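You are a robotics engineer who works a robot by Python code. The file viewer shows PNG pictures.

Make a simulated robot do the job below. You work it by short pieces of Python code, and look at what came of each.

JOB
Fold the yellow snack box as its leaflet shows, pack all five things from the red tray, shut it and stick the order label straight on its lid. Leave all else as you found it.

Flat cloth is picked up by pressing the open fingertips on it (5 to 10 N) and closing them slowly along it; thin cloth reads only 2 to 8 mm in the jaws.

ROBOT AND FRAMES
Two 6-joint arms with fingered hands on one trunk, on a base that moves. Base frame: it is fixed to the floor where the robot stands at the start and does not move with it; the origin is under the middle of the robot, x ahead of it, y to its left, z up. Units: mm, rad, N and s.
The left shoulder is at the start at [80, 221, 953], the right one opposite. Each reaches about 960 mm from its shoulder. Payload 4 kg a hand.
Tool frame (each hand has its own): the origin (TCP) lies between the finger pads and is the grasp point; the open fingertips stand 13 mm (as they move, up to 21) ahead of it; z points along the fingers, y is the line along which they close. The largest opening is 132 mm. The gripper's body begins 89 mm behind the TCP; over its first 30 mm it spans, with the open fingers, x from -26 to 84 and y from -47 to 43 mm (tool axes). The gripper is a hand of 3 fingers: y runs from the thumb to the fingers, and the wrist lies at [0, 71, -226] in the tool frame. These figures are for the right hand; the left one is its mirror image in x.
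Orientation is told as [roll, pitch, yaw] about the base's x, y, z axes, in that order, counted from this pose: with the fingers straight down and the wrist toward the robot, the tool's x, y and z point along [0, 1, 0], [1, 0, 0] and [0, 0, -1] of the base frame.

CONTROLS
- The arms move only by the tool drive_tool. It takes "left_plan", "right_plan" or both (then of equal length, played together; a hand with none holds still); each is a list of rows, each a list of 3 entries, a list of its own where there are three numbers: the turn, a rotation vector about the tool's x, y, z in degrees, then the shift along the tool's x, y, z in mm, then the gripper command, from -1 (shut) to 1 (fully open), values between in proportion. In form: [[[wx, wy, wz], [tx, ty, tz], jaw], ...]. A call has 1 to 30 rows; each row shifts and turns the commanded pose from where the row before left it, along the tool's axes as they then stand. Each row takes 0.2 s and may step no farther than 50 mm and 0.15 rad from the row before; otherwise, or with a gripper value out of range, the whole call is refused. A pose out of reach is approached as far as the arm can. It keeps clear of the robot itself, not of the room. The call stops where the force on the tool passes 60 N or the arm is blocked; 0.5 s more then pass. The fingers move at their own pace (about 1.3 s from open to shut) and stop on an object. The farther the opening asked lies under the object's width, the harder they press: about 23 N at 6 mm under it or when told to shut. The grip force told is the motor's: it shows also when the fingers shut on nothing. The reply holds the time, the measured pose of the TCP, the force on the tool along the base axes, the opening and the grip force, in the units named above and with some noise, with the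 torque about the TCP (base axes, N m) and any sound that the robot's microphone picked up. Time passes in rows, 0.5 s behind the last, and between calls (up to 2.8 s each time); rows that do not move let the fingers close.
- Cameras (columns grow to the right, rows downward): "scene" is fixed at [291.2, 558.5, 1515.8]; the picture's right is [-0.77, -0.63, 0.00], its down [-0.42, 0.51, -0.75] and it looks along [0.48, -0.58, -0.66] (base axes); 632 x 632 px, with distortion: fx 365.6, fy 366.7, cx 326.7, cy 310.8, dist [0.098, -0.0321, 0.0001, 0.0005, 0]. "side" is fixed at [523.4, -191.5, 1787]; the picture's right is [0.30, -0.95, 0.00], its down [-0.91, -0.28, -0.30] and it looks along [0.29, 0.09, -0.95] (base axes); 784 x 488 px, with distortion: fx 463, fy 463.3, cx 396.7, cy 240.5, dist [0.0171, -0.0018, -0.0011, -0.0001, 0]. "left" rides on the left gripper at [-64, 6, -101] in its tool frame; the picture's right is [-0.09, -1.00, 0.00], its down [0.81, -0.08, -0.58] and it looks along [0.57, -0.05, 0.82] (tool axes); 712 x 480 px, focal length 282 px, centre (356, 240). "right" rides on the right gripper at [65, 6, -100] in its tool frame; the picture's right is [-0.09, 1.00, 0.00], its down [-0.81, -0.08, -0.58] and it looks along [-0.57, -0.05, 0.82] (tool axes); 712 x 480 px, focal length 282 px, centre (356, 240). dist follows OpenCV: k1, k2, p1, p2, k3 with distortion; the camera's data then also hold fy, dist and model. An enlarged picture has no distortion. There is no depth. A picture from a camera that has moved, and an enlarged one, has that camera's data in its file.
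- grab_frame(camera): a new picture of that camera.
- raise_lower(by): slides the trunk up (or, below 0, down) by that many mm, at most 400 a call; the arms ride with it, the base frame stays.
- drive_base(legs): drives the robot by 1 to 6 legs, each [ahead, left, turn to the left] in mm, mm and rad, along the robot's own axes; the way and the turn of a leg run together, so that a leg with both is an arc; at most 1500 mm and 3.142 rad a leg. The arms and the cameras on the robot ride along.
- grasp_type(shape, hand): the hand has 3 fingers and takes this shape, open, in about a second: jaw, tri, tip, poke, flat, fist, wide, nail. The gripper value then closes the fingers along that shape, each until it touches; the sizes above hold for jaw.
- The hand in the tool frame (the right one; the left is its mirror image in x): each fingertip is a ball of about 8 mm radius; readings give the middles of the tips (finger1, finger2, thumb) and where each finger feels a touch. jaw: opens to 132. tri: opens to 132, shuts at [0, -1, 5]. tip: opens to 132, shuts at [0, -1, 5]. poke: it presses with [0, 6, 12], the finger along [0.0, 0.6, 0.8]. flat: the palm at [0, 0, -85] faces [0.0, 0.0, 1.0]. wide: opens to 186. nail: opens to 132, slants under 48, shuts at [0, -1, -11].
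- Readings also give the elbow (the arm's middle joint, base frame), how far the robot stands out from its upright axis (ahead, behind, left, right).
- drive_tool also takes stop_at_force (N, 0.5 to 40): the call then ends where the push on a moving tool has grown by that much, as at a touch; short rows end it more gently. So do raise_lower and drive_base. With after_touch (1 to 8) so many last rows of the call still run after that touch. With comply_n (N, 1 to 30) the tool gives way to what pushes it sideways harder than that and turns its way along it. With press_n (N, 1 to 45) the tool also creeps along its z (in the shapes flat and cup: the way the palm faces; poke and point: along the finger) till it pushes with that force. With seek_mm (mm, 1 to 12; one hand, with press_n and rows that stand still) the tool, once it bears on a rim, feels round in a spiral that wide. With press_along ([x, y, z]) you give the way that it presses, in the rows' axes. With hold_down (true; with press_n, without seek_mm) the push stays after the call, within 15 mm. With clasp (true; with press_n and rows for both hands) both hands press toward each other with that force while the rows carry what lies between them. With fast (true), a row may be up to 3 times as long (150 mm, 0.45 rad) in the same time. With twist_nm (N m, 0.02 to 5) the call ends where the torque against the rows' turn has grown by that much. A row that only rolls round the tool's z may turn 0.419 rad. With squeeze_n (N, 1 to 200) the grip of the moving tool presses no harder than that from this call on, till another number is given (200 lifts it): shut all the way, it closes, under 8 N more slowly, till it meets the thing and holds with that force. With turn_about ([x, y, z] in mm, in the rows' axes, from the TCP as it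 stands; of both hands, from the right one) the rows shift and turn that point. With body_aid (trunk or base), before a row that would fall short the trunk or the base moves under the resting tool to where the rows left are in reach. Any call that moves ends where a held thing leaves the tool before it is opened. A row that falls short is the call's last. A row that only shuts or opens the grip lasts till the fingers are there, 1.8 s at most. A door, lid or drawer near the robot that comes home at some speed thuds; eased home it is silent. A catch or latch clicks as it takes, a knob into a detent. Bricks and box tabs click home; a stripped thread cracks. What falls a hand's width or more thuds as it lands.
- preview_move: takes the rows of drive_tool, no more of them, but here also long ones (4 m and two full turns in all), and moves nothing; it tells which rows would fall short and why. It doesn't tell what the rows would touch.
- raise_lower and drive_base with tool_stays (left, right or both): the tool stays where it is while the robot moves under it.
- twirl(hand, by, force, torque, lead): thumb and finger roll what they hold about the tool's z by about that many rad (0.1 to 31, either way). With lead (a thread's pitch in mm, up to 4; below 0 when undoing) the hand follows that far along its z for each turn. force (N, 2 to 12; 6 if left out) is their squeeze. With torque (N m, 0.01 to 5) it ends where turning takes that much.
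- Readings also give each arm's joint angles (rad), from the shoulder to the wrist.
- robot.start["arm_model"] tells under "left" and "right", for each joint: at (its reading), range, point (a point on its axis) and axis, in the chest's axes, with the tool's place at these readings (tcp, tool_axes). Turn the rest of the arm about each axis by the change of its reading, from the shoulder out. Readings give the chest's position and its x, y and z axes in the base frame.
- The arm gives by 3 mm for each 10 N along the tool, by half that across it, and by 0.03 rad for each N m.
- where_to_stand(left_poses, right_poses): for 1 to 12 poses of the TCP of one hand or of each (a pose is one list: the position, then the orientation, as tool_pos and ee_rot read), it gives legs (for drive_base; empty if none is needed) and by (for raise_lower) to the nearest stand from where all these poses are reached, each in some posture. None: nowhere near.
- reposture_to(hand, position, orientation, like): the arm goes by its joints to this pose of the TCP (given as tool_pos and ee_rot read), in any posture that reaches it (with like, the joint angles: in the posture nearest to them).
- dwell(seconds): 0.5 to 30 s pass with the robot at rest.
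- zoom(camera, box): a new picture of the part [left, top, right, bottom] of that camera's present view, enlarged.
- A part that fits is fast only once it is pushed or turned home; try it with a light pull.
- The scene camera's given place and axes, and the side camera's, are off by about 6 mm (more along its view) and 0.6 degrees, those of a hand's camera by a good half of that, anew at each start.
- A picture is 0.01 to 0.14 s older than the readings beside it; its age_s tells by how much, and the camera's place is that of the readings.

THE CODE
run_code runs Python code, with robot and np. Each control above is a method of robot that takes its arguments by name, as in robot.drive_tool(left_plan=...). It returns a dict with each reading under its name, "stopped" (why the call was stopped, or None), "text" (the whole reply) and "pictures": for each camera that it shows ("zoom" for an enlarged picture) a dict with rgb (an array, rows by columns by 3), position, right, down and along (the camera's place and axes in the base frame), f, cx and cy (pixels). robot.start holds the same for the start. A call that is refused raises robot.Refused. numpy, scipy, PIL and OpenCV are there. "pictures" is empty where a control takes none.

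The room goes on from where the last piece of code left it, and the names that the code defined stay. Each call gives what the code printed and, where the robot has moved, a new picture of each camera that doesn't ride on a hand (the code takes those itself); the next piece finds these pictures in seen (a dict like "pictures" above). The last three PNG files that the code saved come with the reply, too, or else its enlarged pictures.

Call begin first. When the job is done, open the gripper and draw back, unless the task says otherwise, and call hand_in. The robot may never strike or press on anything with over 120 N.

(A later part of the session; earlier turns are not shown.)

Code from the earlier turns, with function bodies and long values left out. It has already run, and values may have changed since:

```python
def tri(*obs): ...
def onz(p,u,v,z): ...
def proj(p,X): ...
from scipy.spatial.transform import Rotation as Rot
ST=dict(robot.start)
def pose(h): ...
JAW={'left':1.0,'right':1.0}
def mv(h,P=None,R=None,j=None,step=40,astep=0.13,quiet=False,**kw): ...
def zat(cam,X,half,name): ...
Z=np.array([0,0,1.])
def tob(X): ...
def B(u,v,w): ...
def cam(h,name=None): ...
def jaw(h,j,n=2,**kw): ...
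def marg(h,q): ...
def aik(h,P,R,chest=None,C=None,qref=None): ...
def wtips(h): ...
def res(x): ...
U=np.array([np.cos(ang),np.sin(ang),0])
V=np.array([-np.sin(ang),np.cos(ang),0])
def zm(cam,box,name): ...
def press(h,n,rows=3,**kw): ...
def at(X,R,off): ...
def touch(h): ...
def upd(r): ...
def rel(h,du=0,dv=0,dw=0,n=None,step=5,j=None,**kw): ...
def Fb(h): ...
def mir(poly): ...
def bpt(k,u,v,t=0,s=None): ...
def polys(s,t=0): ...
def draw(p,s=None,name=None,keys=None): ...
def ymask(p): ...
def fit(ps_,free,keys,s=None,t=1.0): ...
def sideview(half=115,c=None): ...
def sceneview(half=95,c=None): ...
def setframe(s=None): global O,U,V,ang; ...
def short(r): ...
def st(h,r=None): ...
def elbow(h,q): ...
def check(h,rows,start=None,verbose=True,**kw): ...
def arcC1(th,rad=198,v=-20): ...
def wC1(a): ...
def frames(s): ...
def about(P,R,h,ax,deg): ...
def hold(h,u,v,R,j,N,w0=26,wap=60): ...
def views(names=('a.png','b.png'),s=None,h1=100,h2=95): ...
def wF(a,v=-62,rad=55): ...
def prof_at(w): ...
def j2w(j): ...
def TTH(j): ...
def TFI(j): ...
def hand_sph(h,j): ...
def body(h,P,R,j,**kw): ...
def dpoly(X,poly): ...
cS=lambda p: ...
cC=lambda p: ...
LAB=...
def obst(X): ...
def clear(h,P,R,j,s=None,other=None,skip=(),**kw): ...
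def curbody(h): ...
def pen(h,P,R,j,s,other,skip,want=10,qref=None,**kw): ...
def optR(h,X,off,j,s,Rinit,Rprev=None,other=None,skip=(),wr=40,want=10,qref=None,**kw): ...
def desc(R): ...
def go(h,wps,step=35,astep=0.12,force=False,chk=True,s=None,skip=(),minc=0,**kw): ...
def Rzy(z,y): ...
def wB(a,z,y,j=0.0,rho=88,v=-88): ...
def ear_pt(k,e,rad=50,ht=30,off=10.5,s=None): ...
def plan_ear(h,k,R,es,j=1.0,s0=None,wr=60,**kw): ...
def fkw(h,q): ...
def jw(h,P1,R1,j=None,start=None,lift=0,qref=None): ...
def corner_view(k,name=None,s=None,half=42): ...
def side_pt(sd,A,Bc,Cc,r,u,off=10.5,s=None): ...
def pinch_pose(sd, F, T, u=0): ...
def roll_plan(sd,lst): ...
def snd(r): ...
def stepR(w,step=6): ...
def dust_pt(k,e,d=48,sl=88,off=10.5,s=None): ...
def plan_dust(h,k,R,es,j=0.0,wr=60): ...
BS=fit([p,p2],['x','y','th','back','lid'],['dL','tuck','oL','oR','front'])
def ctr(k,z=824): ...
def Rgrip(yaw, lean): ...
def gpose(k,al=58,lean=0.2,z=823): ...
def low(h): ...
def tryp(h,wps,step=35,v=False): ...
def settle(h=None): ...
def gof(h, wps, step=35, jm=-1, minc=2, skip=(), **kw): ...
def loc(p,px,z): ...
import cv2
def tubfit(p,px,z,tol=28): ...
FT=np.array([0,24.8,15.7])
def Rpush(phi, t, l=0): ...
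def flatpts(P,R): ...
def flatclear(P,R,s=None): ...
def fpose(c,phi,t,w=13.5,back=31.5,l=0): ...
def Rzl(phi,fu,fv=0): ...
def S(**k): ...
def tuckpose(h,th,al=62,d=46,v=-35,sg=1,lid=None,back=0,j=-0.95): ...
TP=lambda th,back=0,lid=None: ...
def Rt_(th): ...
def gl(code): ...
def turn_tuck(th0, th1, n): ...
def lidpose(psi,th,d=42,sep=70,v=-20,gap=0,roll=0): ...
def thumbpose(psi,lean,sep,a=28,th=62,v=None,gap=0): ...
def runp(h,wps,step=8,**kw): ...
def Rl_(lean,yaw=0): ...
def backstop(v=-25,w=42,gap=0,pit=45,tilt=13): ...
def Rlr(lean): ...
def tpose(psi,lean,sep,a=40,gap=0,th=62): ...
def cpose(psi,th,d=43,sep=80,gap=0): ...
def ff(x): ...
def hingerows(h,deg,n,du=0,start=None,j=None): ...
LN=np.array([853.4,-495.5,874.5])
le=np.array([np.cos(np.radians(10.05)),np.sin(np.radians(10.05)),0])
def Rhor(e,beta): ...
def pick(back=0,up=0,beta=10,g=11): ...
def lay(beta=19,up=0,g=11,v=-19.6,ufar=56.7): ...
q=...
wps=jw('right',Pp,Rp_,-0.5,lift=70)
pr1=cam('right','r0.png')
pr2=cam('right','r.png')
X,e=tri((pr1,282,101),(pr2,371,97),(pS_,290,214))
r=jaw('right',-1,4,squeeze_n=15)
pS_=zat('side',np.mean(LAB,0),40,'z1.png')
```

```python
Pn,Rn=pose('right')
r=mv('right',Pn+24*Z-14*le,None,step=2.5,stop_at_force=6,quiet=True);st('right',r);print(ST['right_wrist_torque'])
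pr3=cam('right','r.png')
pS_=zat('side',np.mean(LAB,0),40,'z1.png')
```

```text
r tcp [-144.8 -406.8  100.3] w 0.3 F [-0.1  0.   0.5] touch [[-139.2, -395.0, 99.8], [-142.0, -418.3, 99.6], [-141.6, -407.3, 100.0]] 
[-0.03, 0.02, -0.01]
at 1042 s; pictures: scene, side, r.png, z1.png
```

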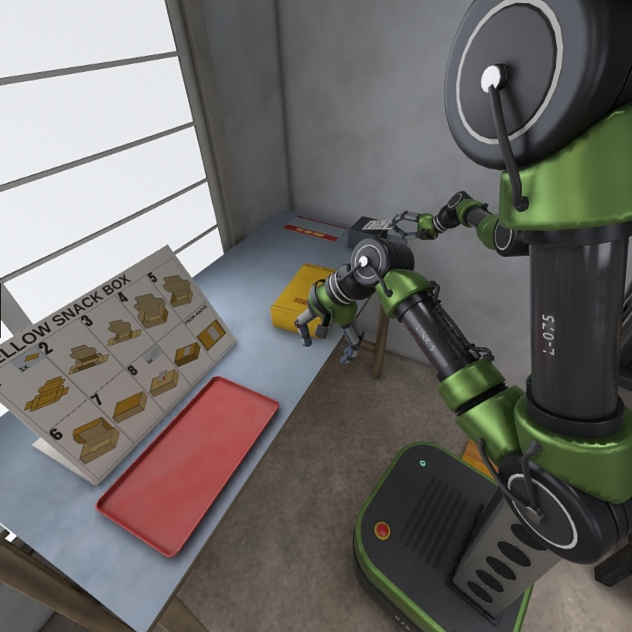

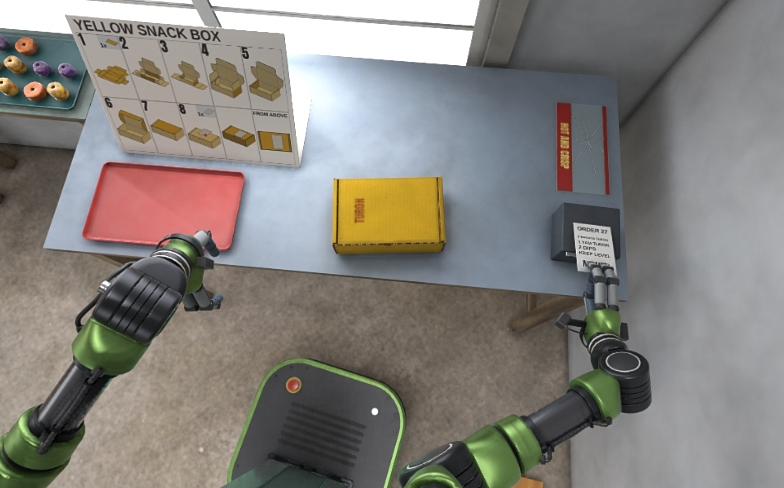

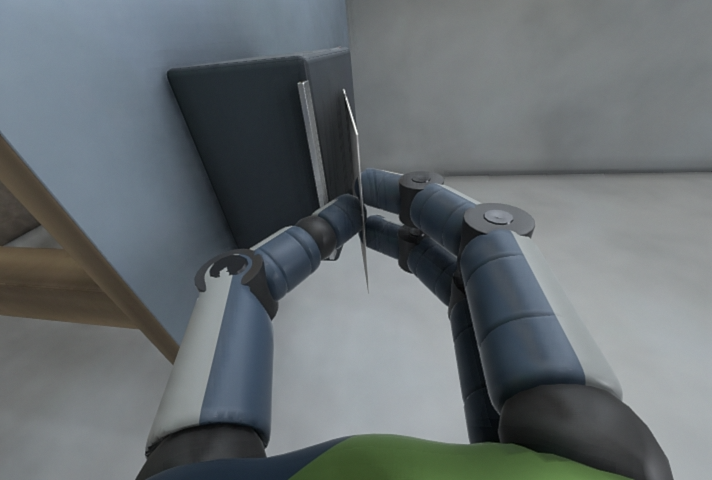

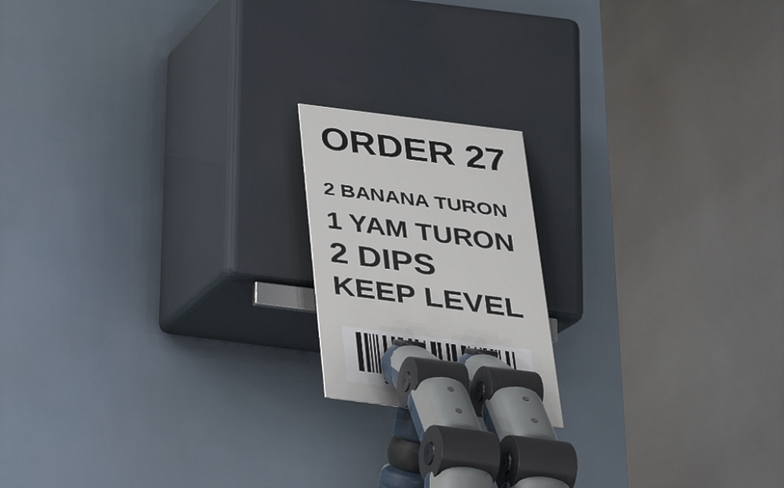

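```python
r=rel('right',dw=55,step=8);settle('right')
Pn,Rn=pose('right')
r=go('right',[(B(-110,-300,165),Rhor(U,14),-1)],step=20,skip=(('*','label'),));settle('right')
Pn,Rn=pose('right');Cc=Pn+Rn[:,2]*50
pr3=cam('right','r.png')
pS_=zat('side',Cc,42,'z1.png');pC_=zat('scene',Cc,32,'z2.png')
```

```text
r tcp [-144.3 -405.6  155.1] w 0.3 F [-1.2 -0.2  0. ] touch [[-139.1, -394.4, 154.5], [-142.1, -416.8, 154.1], [-140.2, -406.1, 154.4]] 
r tcp [-112.5 -299.3  164. ] w 0.3 F [-0.6  1.   0.1] touch [[-108.3, -287.2, 162.7], [-108.6, -310.7, 163.3], [-108.1, -298.9, 163.0]] 
   margin 0.71 ((70.7, 'tmid', 'disp'), 2, 6)
r tcp [-112.2 -299.   164.4] w 0.3 F [0.6 0.1 0.1] touch [[-108.4, -287.0, 164.5], [-108.3, -310.0, 163.4], [-108.3, -298.9, 163.5]]
at 1046 s; pictures: scene, side, r.png, z1.png, z2.png
```

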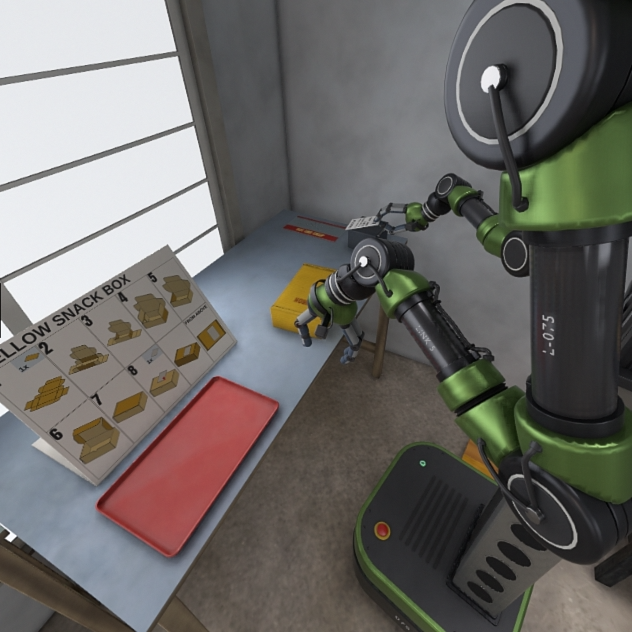

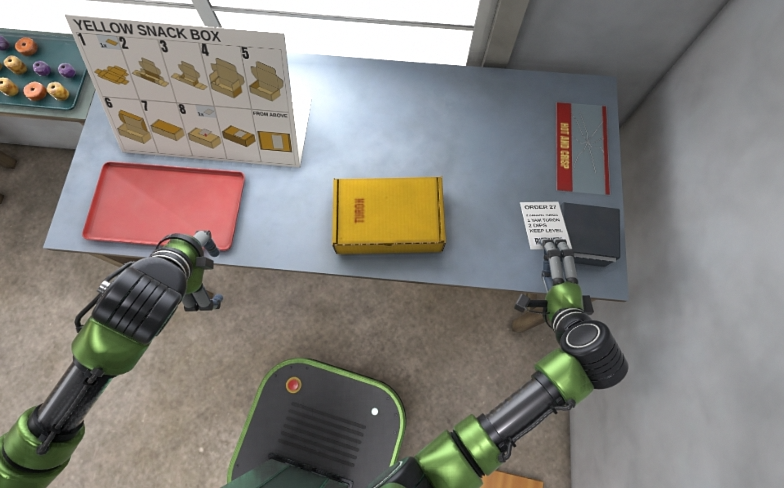

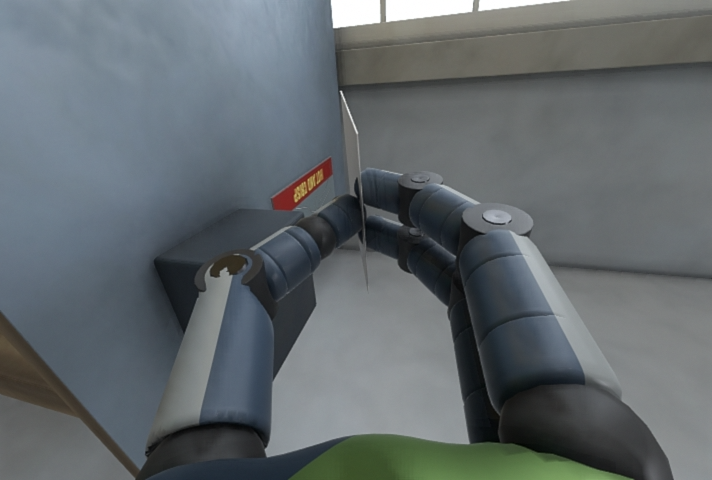

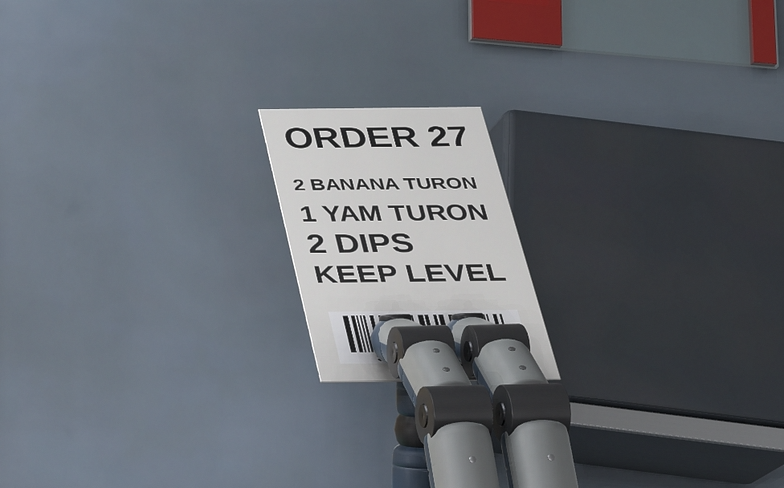

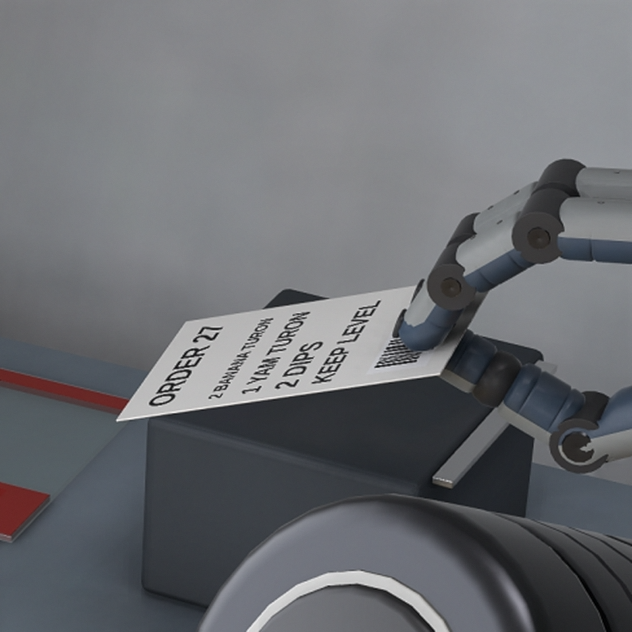

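```python
cs={}
for nm,a,b in [('FL',(258,109),(118,420)),('FR',(481,106),(186,321)),('NL',(320,382),(439,374))]:
    X,e=tri((pS_,*a),(pC_,*b));cs[nm]=X;print(nm,tob(X).round(1),round(e,2),'tool',((X-Pn)@Rn).round(1))
ex=cs['FL']-cs['NL'];ey_=cs['FL']-cs['FR'];print(np.linalg.norm(ex),np.linalg.norm(ey_))
ex/=np.linalg.norm(ex);ey_/=np.linalg.norm(ey_)
print('long axis: pitch %.1f yaw %.1f; cross axis: roll %.1f yaw %.1f'%(np.degrees(np.arcsin(-ex[2])),np.degrees(np.arctan2(ex@V,ex@U)),np.degrees(np.arcsin(ey_[2])),np.degrees(np.arctan2(-ey_@U,ey_@V))))
print('hand pitch %.1f yaw %.1f roll %.1f'%(np.degrees(np.arcsin(-Rn[2,2])),np.degrees(np.arctan2(Rn[:,2]@V,Rn[:,2]@U)),np.degrees(np.arcsin(Rn[2,0]))))
```

```text
FL [ -12.8 -261.3  130. ] 0.52 tool [ 37.3  -9.2 104.9]
FR [ -12.7 -337.3  129.2] 0.35 tool [-38.7 -10.4 104.9]
NL [-119.4 -261.   166.3] 0.07 tool [38.   0.3 -7.3]
112.5847874392603 76.03632357600408
long axis: pitch 18.8 yaw -0.2; cross axis: roll 0.5 yaw 0.1
hand pitch 14.0 yaw 0.2 roll -0.3
at 1046 s; pictures: none, as the robot has not moved
```

```python
FARM=np.array([-0.7,-9.8,104.9])
def lay2(up=0,beta=18.5,v=-19.6,ufar=56.0,yaw=0.3,roll=-0.7):
    R=Rot.from_euler('z',np.radians(yaw)).as_matrix()@Rot.from_rotvec(U*np.radians(roll)).as_matrix()@Rhor(U,beta)
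    return B(ufar,v,72.8+up)-R@FARM,R
print(clear('right',*lay2(0),-1)[:3],tob(lay2(0)[0]))
r=go('right',[lay2(60,v=-150)+(-1,),lay2(50)+(-1,)],step=25,skip=(('*','label'),));settle('right')
r=go('right',[lay2(10)+(-1,)],step=8,skip=(('*','label'),));settle('right')
Pn,Rn=pose('right');print('far mid by hand',tob(Pn+Rn@FARM))
pS_=zat('side',B(0,-10,80),48,'z1.png');pC_=zat('scene',B(0,-10,80),50,'z2.png');pr3=cam('right','r.png')
```

```text
[(1.9, 'tprox', 'front'), (2.9, 'tmid', 'front'), (6.1, 'tprox', 'lid')] [-40.37 -18.88 115.37]
r tcp [-38.  -18.8 167.5] w 0.3 F [-0.2  0.2  1.1] touch [[-34.2, -7.6, 166.4], [-34.1, -30.4, 166.0], [-34.6, -18.8, 165.5]] 
   margin 0.63 ((49.7, 'tprox', 'front'), 12, 13)
r tcp [-37.4 -17.7 166.4] w 0.3 F [-0.1  0.3 -0.4] touch [[-33.9, -5.8, 164.5], [-33.7, -28.3, 165.2], [-33.6, -17.5, 164.3]] 
r tcp [-42.6 -20.2 126.9] w 0.3 F [ 0.1  0.5 -0.3] touch [[-38.7, -8.2, 125.6], [-38.6, -30.8, 125.6], [-39.3, -20.0, 124.8]] 
   margin 0.65 ((10.8, 'tprox', 'front'), 5, 6)
r tcp [-42.4 -20.1 127. ] w 0.3 F [-0.1 -0.6  0.1] touch [[-38.3, -8.3, 125.9], [-38.2, -31.5, 125.5], [-38.2, -20.9, 124.4]] 
far mid by hand [ 53.69 -20.75  83.87]
at 1053 s; pictures: scene, side, z1.png, z2.png, r.png
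```

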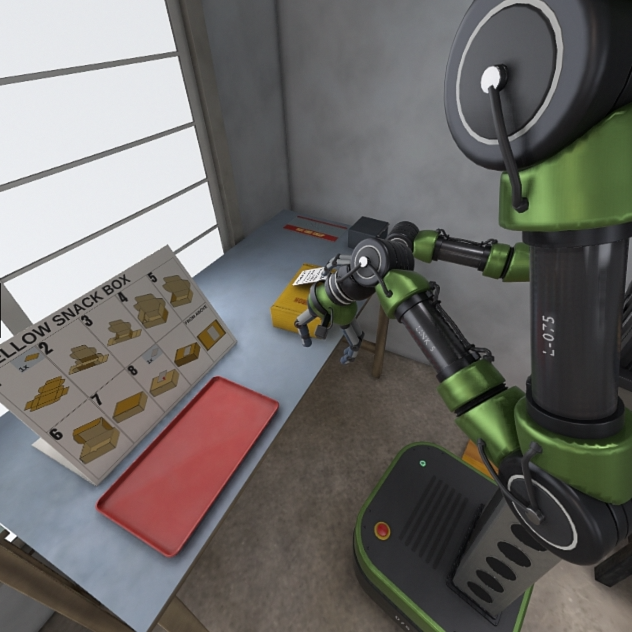

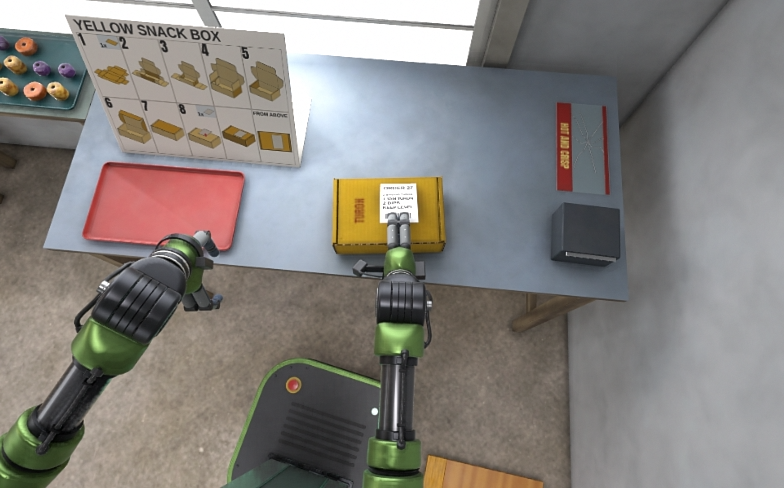

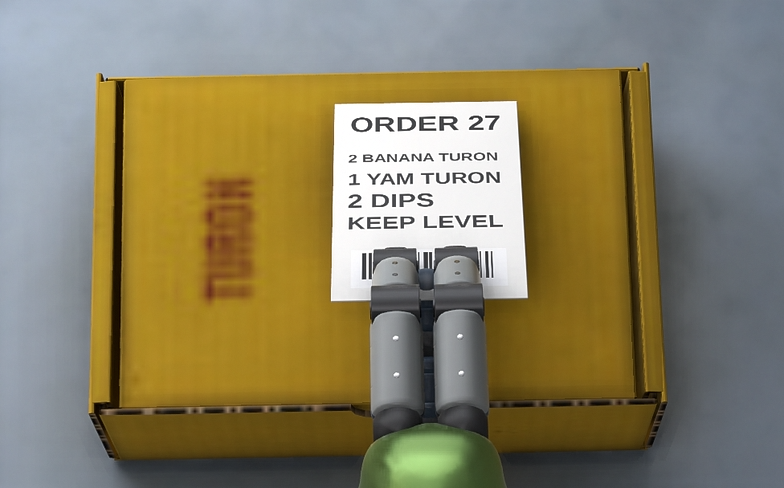

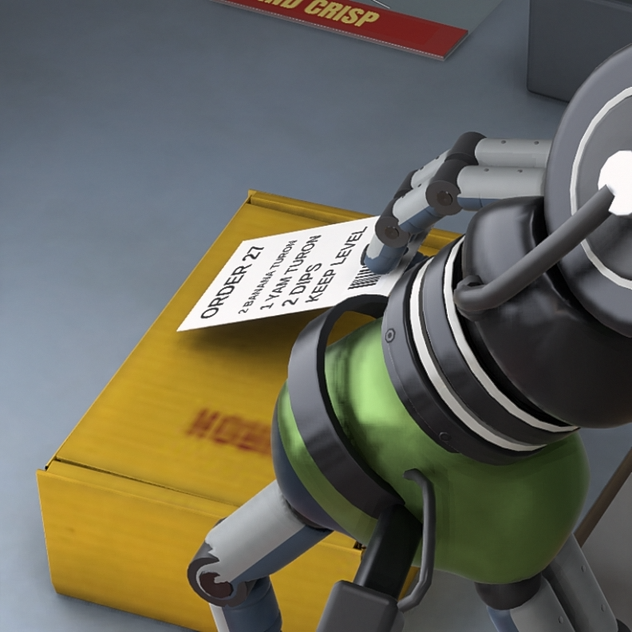

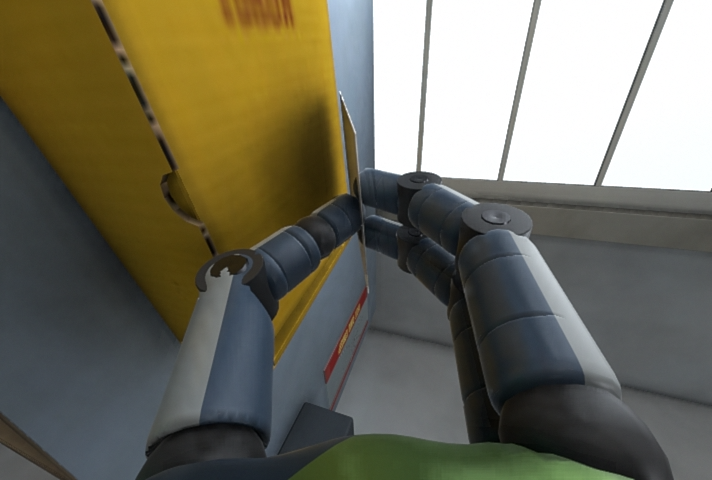

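```python
for nm,a,b in [('FL',(334.5,103),(177,331)),('FR',(516.5,101),(242.5,241))]:
    X,e=tri((pS_,*a),(pC_,*b));print(nm,tob(X).round(1),round(e,2))
for nm,px,w in [('NL',(331,301),128.5),('NR',(527.5,298),128.5),('lid BL',(124,80),73.5),('lid BR',(620,70),73.5),('lid FR',(633,397),71),('lid FL',(121,407),71)]:
    print(nm,tob(onz(pS_,*px,801+w)).round(1))
```

```text
FL [54.9 15.3 81.2] 0.23
FR [ 54.5 -60.4  81.5] 0.14
NL [-49.1  16.  128.5]
NR [-49.3 -59.4 128.5]
lid BL [ 70.9 104.1  73.5]
lid BR [  71.4 -105.    73.5]
lid FR [ -72.2 -103.9   71. ]
lid FL [-72.4 103.1  71. ]
at 1053 s; pictures: none, as the robot has not moved
```

```python
Pn,Rn=pose('right');Xf=Pn+Rn@FARM
Q=Rot.from_euler('z',np.radians(0.5)).as_matrix();R2=Q@Rn
r=mv('right',Xf+1.5*U+2.5*V-4*Z-R2@FARM,R2,step=2,stop_at_force=2,quiet=True);settle('right')
r=rel('right',dw=-4.5,step=1.5,stop_at_force=1.5);settle('right')
Pn,Rn=pose('right');print('far mid by hand',tob(Pn+Rn@FARM))
pS_=zat('side',B(0,-10,80),48,'z1.png');pC_=zat('scene',B(40,-10,75),22,'z2.png');pr3=zm('right',[200,70,420,300],'r.png')
```

```text
r tcp [-42.3 -19.5 122.7] w 0.3 F [-0.2  0.3 -0.5] touch [[-39.1, -7.8, 121.1], [-38.5, -30.1, 121.1], [-38.3, -18.5, 119.7]] 
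r tcp [-39.8 -20.4 119.1] w 0.3 F [0.2 0.6 0. ] touch [[-36.5, -9.1, 117.7], [-36.4, -31.5, 118.2], [-36.0, -20.5, 117.6]] 
far mid by hand [ 56.33 -20.9   76.01]
at 1057 s; pictures: scene, side, z1.png, z2.png, r.png
```

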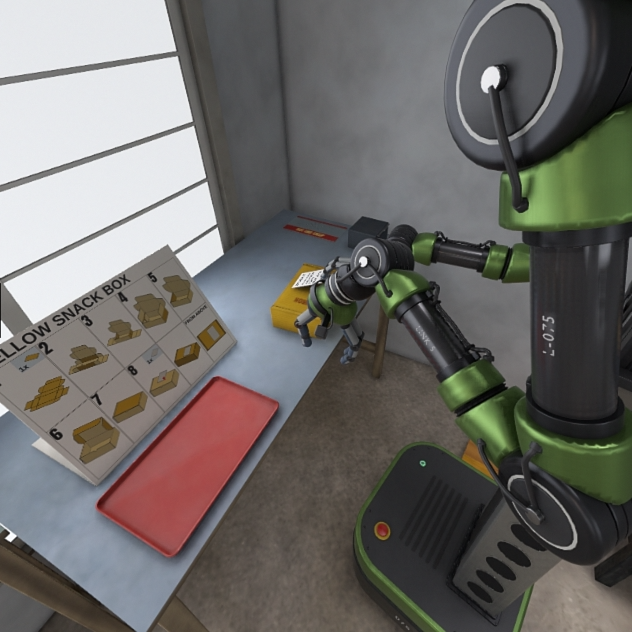

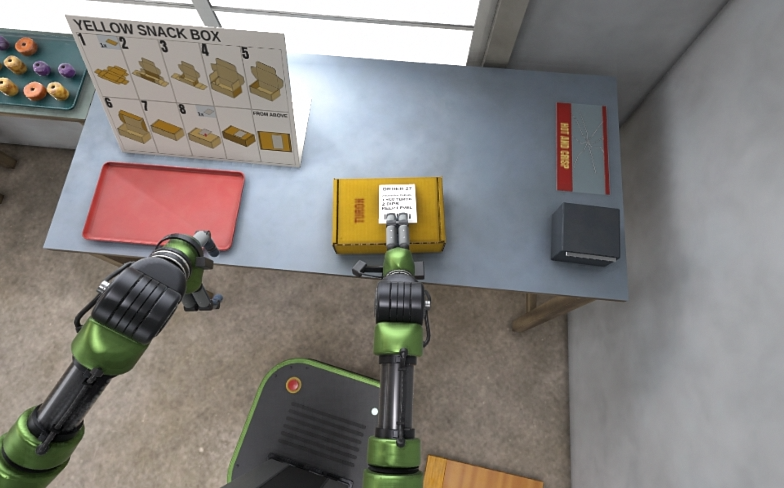

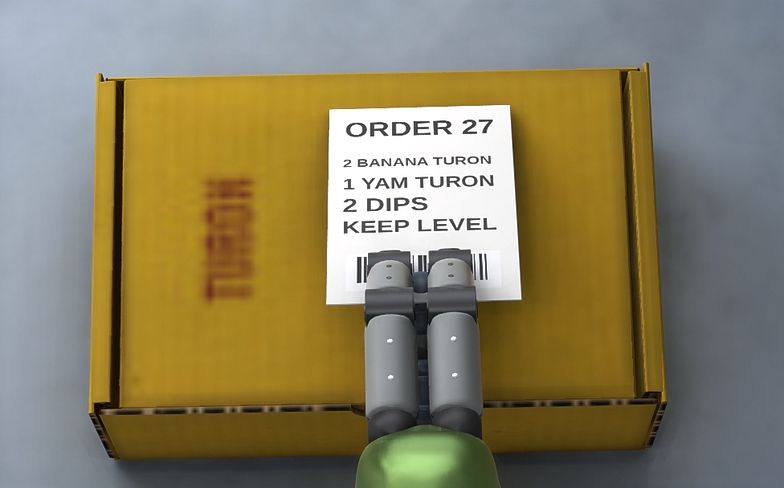

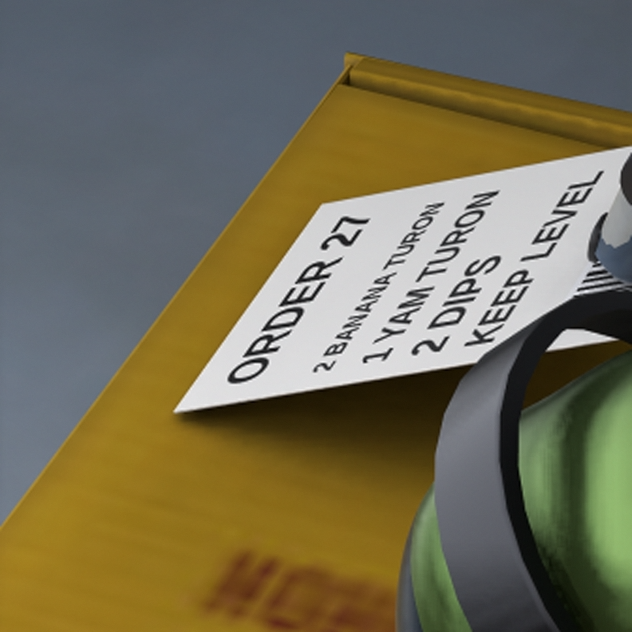

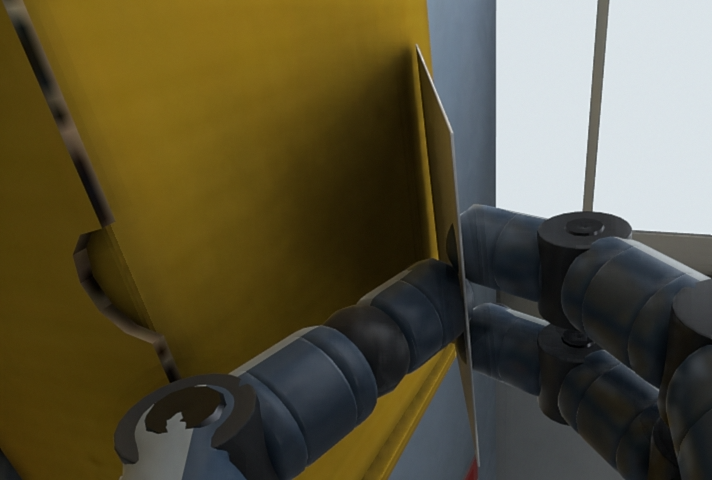

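```python
for nm,a,b in [('FL',(329.5,109.5),(174,412)),('FR',(510,105),(323,204))]:
    X,e=tri((pS_,*a),(pC_,*b));print(nm,tob(X).round(1),round(e,2))
r=rel('right',dw=-3,n=3,stop_at_force=1.5);settle('right')
pS_=zat('side',B(0,-10,80),48,'z1.png');pC_=zat('scene',B(40,-10,75),22,'z2.png');pr3=zm('right',[200,70,420,300],'r.png')
```

```text
FL [55.9 17.7 73. ] 0.04
FR [ 56.  -58.   74.1] 0.02
r tcp [-38.6 -19.3 116.3] w 0.3 F [-0.2  0.7  0. ] touch [[-34.5, -7.3, 115.6], [-34.8, -30.3, 115.4], [-34.9, -18.9, 114.2]]
at 1059 s; pictures: scene, side, z1.png, z2.png, r.png
```

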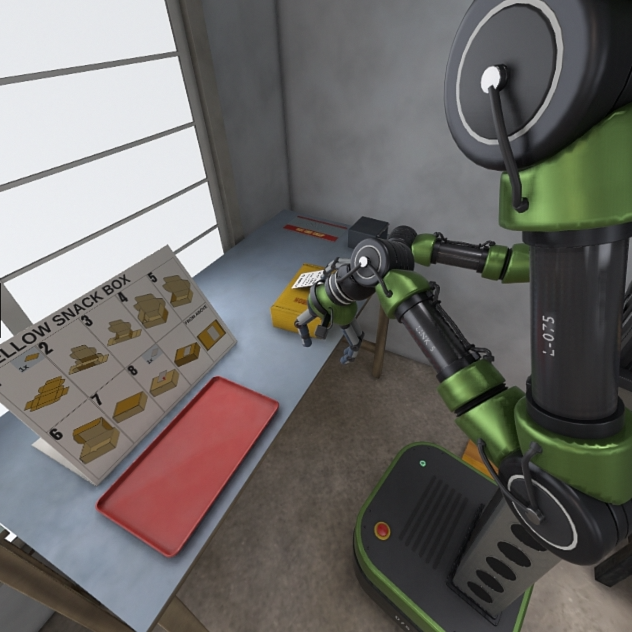

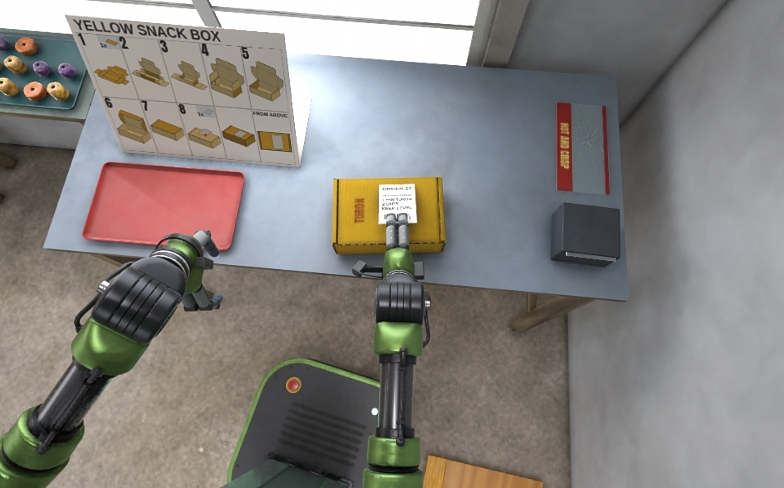

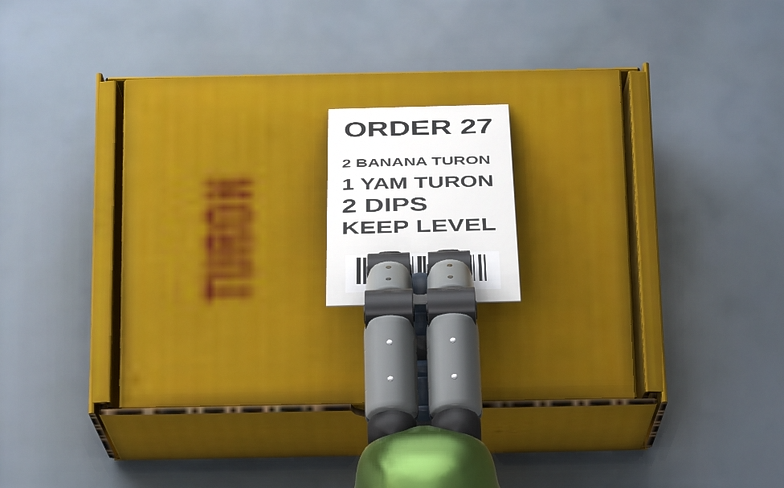

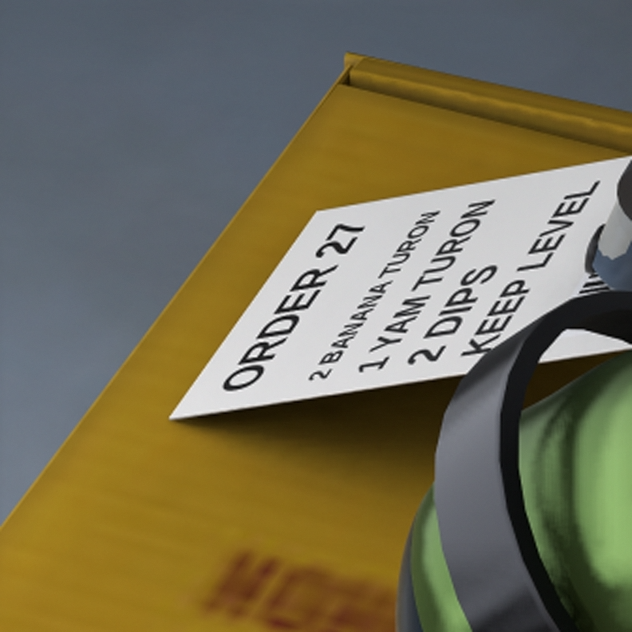

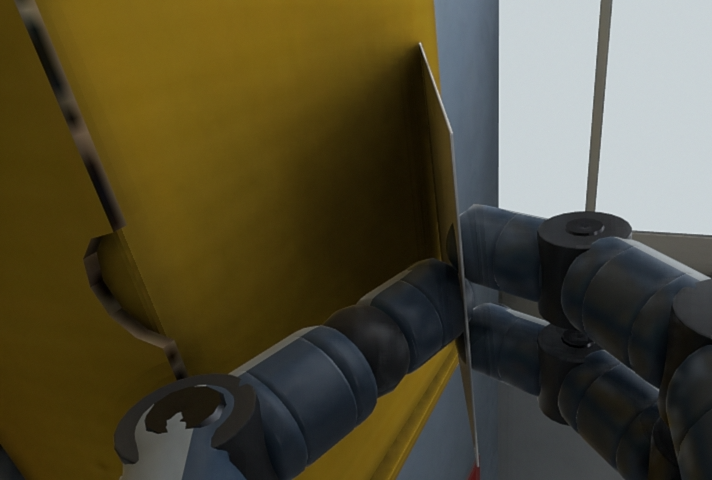

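```python
r=rel('right',dw=2.5,n=3,j=-0.86);r=jaw('right',-0.86,2);st('right',r)
pS0=zat('side',B(0,-10,80),48,'z0.png');pr3=zm('right',[200,70,420,300],'r.png')
```

```text
r tcp [-39.  -19.2 118.7] w 9.8 F [ 0.6 -1.7  0.1] touch []
at 1061 s; pictures: scene, side, z0.png, r.png
```

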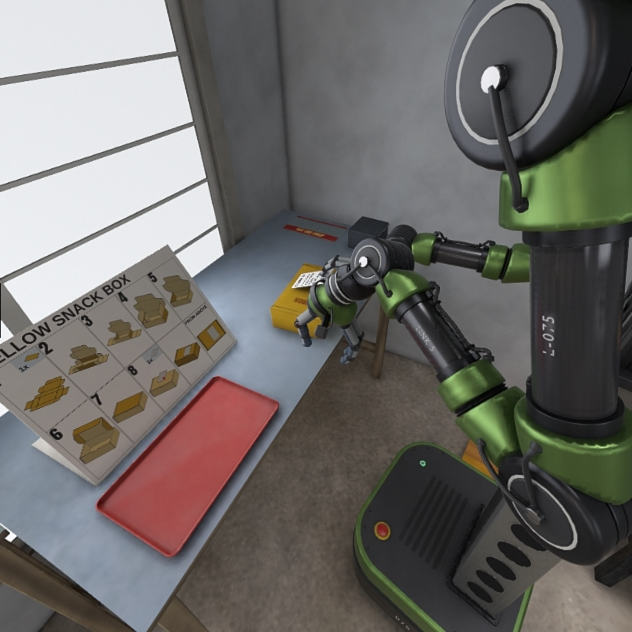

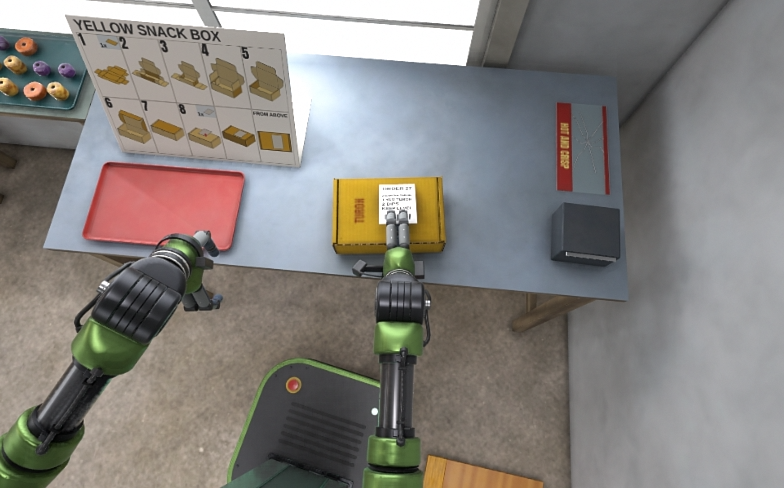

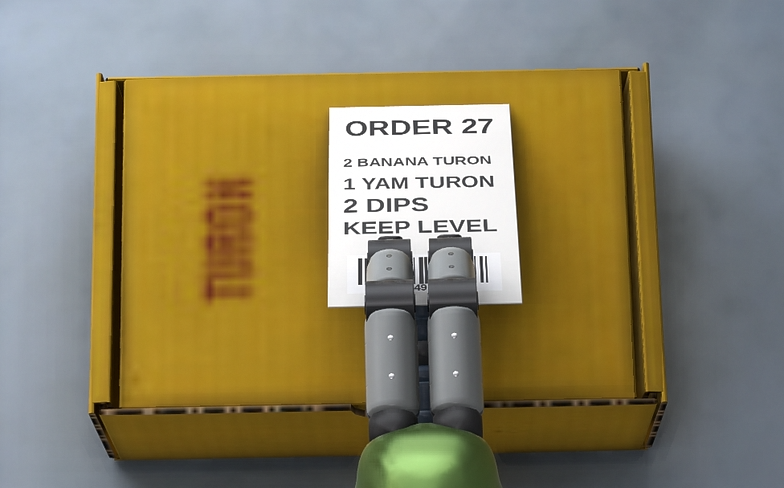

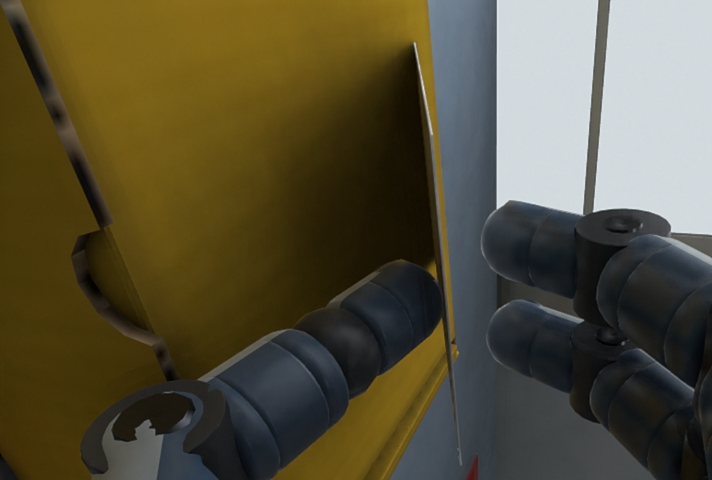

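```python
r=rel('right',du=-6.5,dw=-2.5,n=2);settle('right')
pS0=zat('side',B(0,-10,80),48,'z0.png');pr3=zm('right',[200,70,420,300],'r.png')
```

```text
r tcp [-44.9 -19.  114.8] w 9.8 F [-0.   0.9 -0.2] touch []
at 1063 s; pictures: scene, side, z0.png, r.png
```

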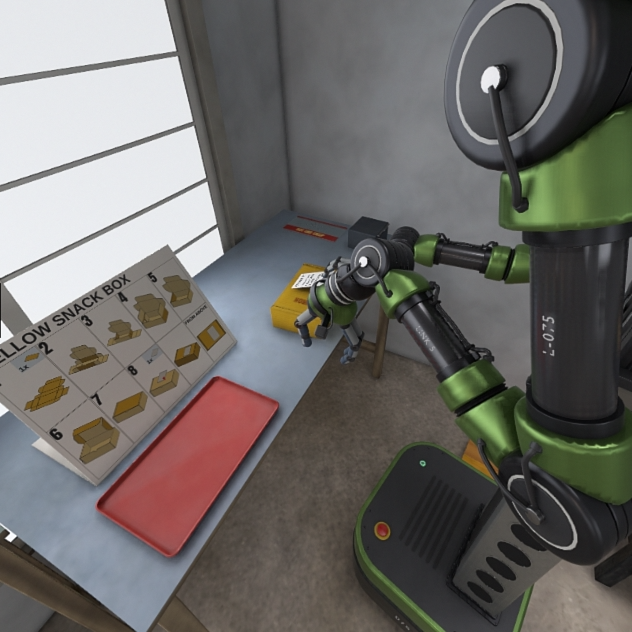

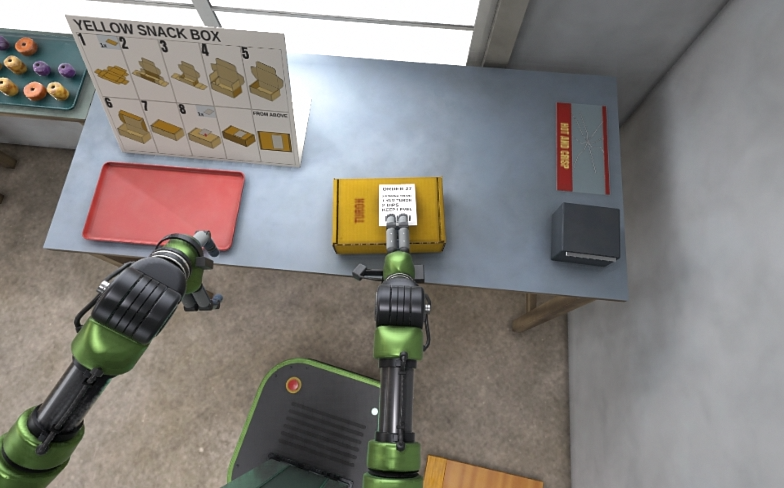

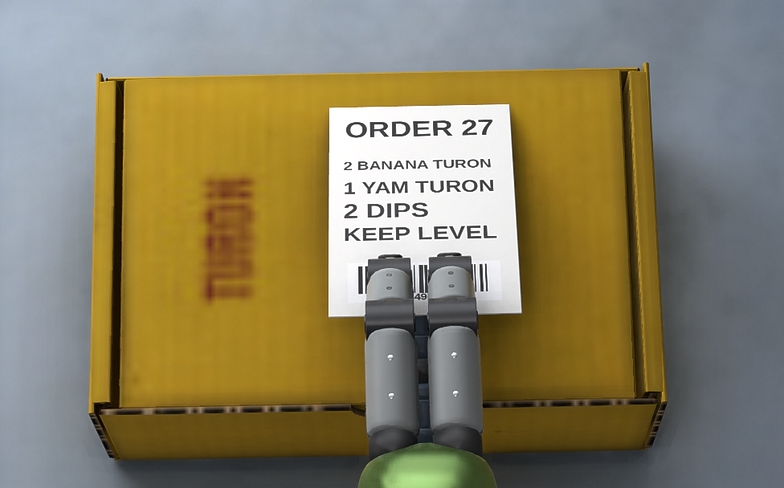

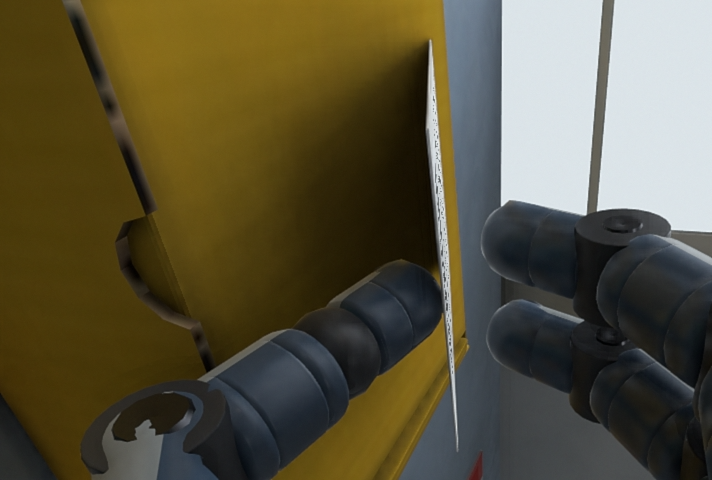

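```python
r=rel('right',du=-3,dw=-2,n=1)
r=rel('right',du=-40,dw=-1,n=1);st('right',r)
r=go('right',[(B(-130,-60,170),None,-0.5)],step=25,skip=(('*','label'),))
pS0=zat('side',B(0,-10,80),48,'z0.png');pC_=zat('scene',B(20,-10,75),34,'z2.png')
```

```text
r tcp [-88.3 -19.1 110. ] w 9.9 F [-0.1  0.3 -0.6] touch [] 
r tcp [-131.4  -60.4  171.6] w 33.0 F [ 0.4 -0.6  0. ] touch [] 
   margin 0.45 ((29.8, 'ttip', 'front'), 0, 4)
at 1065 s; pictures: scene, side, z0.png, z2.png
```

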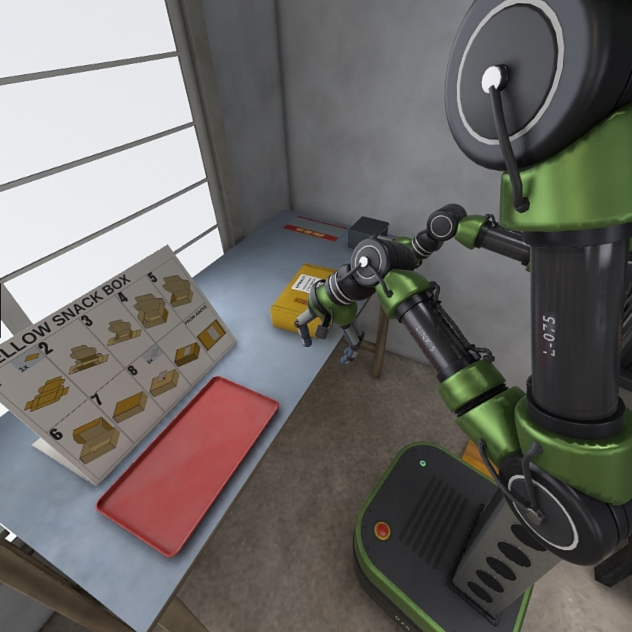

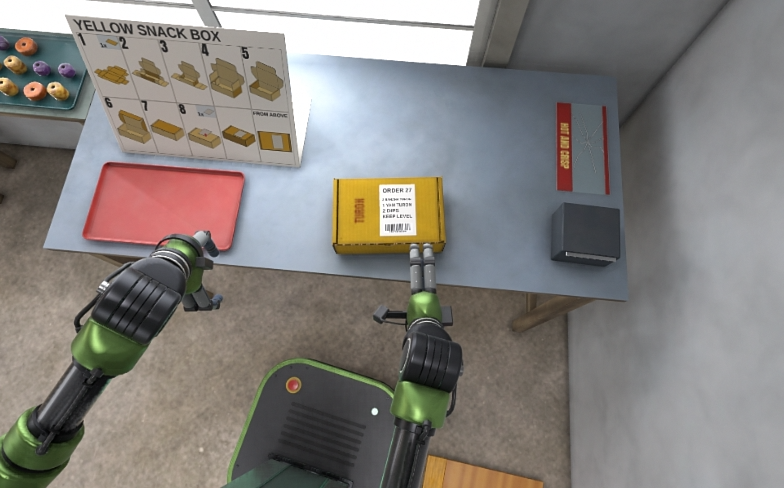

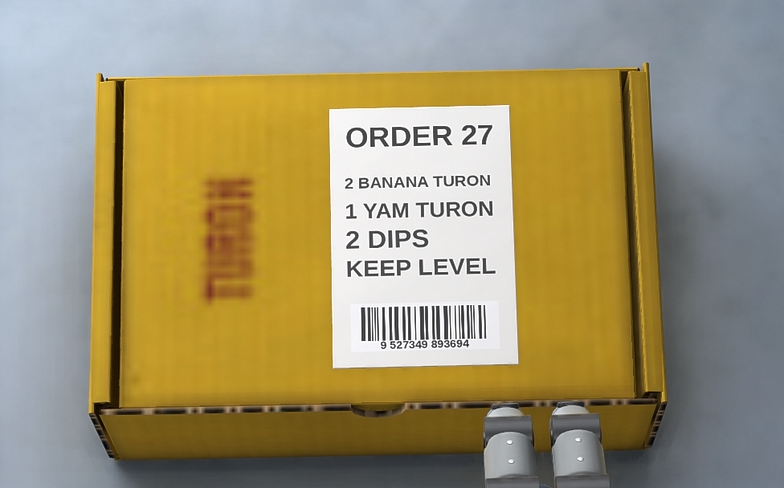

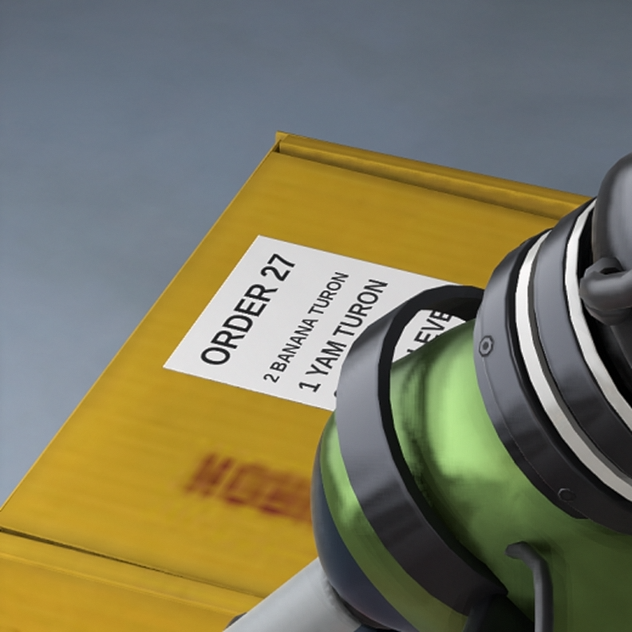

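```python
def labfit(p):
    im=p['rgb'].astype(int);m=((im.min(2)>150)&(im[...,0]-im[...,2]>-14)&(im[...,0]-im[...,2]<40)).astype(np.uint8)
    c0=proj(p,B(0,-20,72))[0];m=cv2.morphologyEx(m,cv2.MORPH_OPEN,np.ones((3,3),np.uint8))
    cs_=[c for c in cv2.findContours(m,cv2.RETR_EXTERNAL,cv2.CHAIN_APPROX_NONE)[0] if cv2.pointPolygonTest(c,(float(c0[0]),float(c0[1])),False)>0]
    c=cs_[0][:,0,:].astype(float);X=np.array([tob(onz(p,a,b,873))[:2] for a,b in c],np.float32)
    (cu,cv_),(a,b),t=cv2.minAreaRect(X);return round(cu,1),round(cv_,1),round(a,1),round(b,1),round((t+45)%90-45,2)
print(labfit(pS0))
r=go('right',[(B(-150,-260,200),None,0.3)],step=35,skip=(('*','label'),))
r=upd(robot.grasp_type(shape='flat',hand='left'));JAW['left']=1.0;print(ST['left_fingertips'])
Rv=Rl_(0)
def fpt(u,v,w): return B(u,v,w)-Rv@FT
wl=[(B(-100,150,190),Rv,1.0),(fpt(0,-20,125),Rv,1.0)]
tryp('left',wl)
print([None if (q:=aik('left',fpt(u,v,w),Rv)) is None else round(marg('left',q),2) for u,v,w in[(44,-36,80),(44,-4,100),(-44,-36,80),(-44,-4,80)]])
```

```text
(-0.4, -20.0, 114.3, 75.3, 0.16)
r tcp [-152.3 -260.7  201.2] w 85.4 F [ 0.6 -0.2 -0.8] touch [] 
   margin 0.45 ((80.6, 'ttip', 'front'), 0, 6)
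[[-12.2, 24.1, 16.0], [12.1, 23.9, 17.0], [-0.2, 21.9, 2.4]]
12 marg 0.18 elbow 238 (56.3, 'ftip', 'lid', 11) every row is in reach
[0.54, 0.79, 0.79, 0.77]
at 1068 s; pictures: scene, side
```

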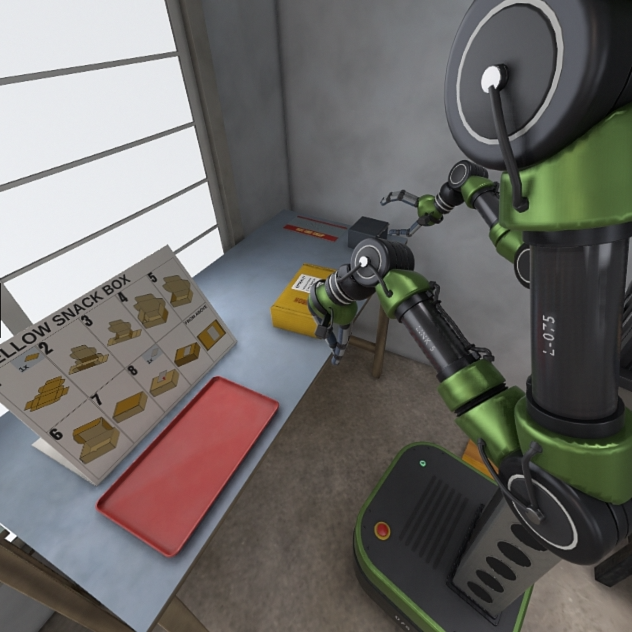

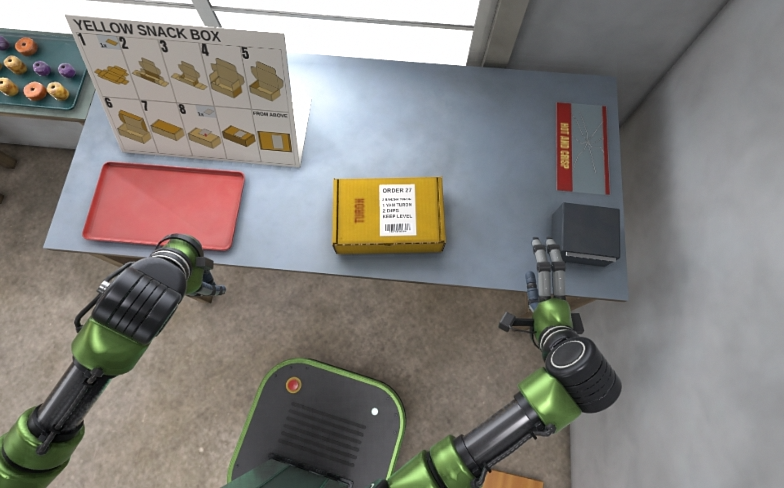

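```python
print(pose('left')); print(low('left')); print(BS)
p=zat('side',B(0,-10,80),48,'z.png'); print(labfit(p))
```

```text
(array([603.8, 172.7, 992.3]), array([[ 0.33, -0.94,  0.08],
       [-0.95, -0.32,  0.03],
       [-0.  , -0.09, -1.  ]]))
[[-183.9, 319.0, 173.3], [-183.5, 294.7, 172.2], [-182.8, 306.9, 187.0]]
{'front': 90.31370970022127, 'back': 90, 'lid': 91, 'tuck': 89.5, 'eFL': 90, 'eBL': 90, 'oL': 90, 'sL': 90, 'iL': 90, 'dL': 95, 'eFR': 90, 'eBR': 90, 'oR': 90, 'sR': 90, 'iR': 90, 'dR': 92, 'x': np.float64(854.6033458866095), 'y': np.float64(-66.53440160448869), 'th': 18.628371345781627, 'tilt': 0}
(-0.4, -20.0, 114.3, 75.3, 0.15)
at 1068 s; pictures: z.png
```

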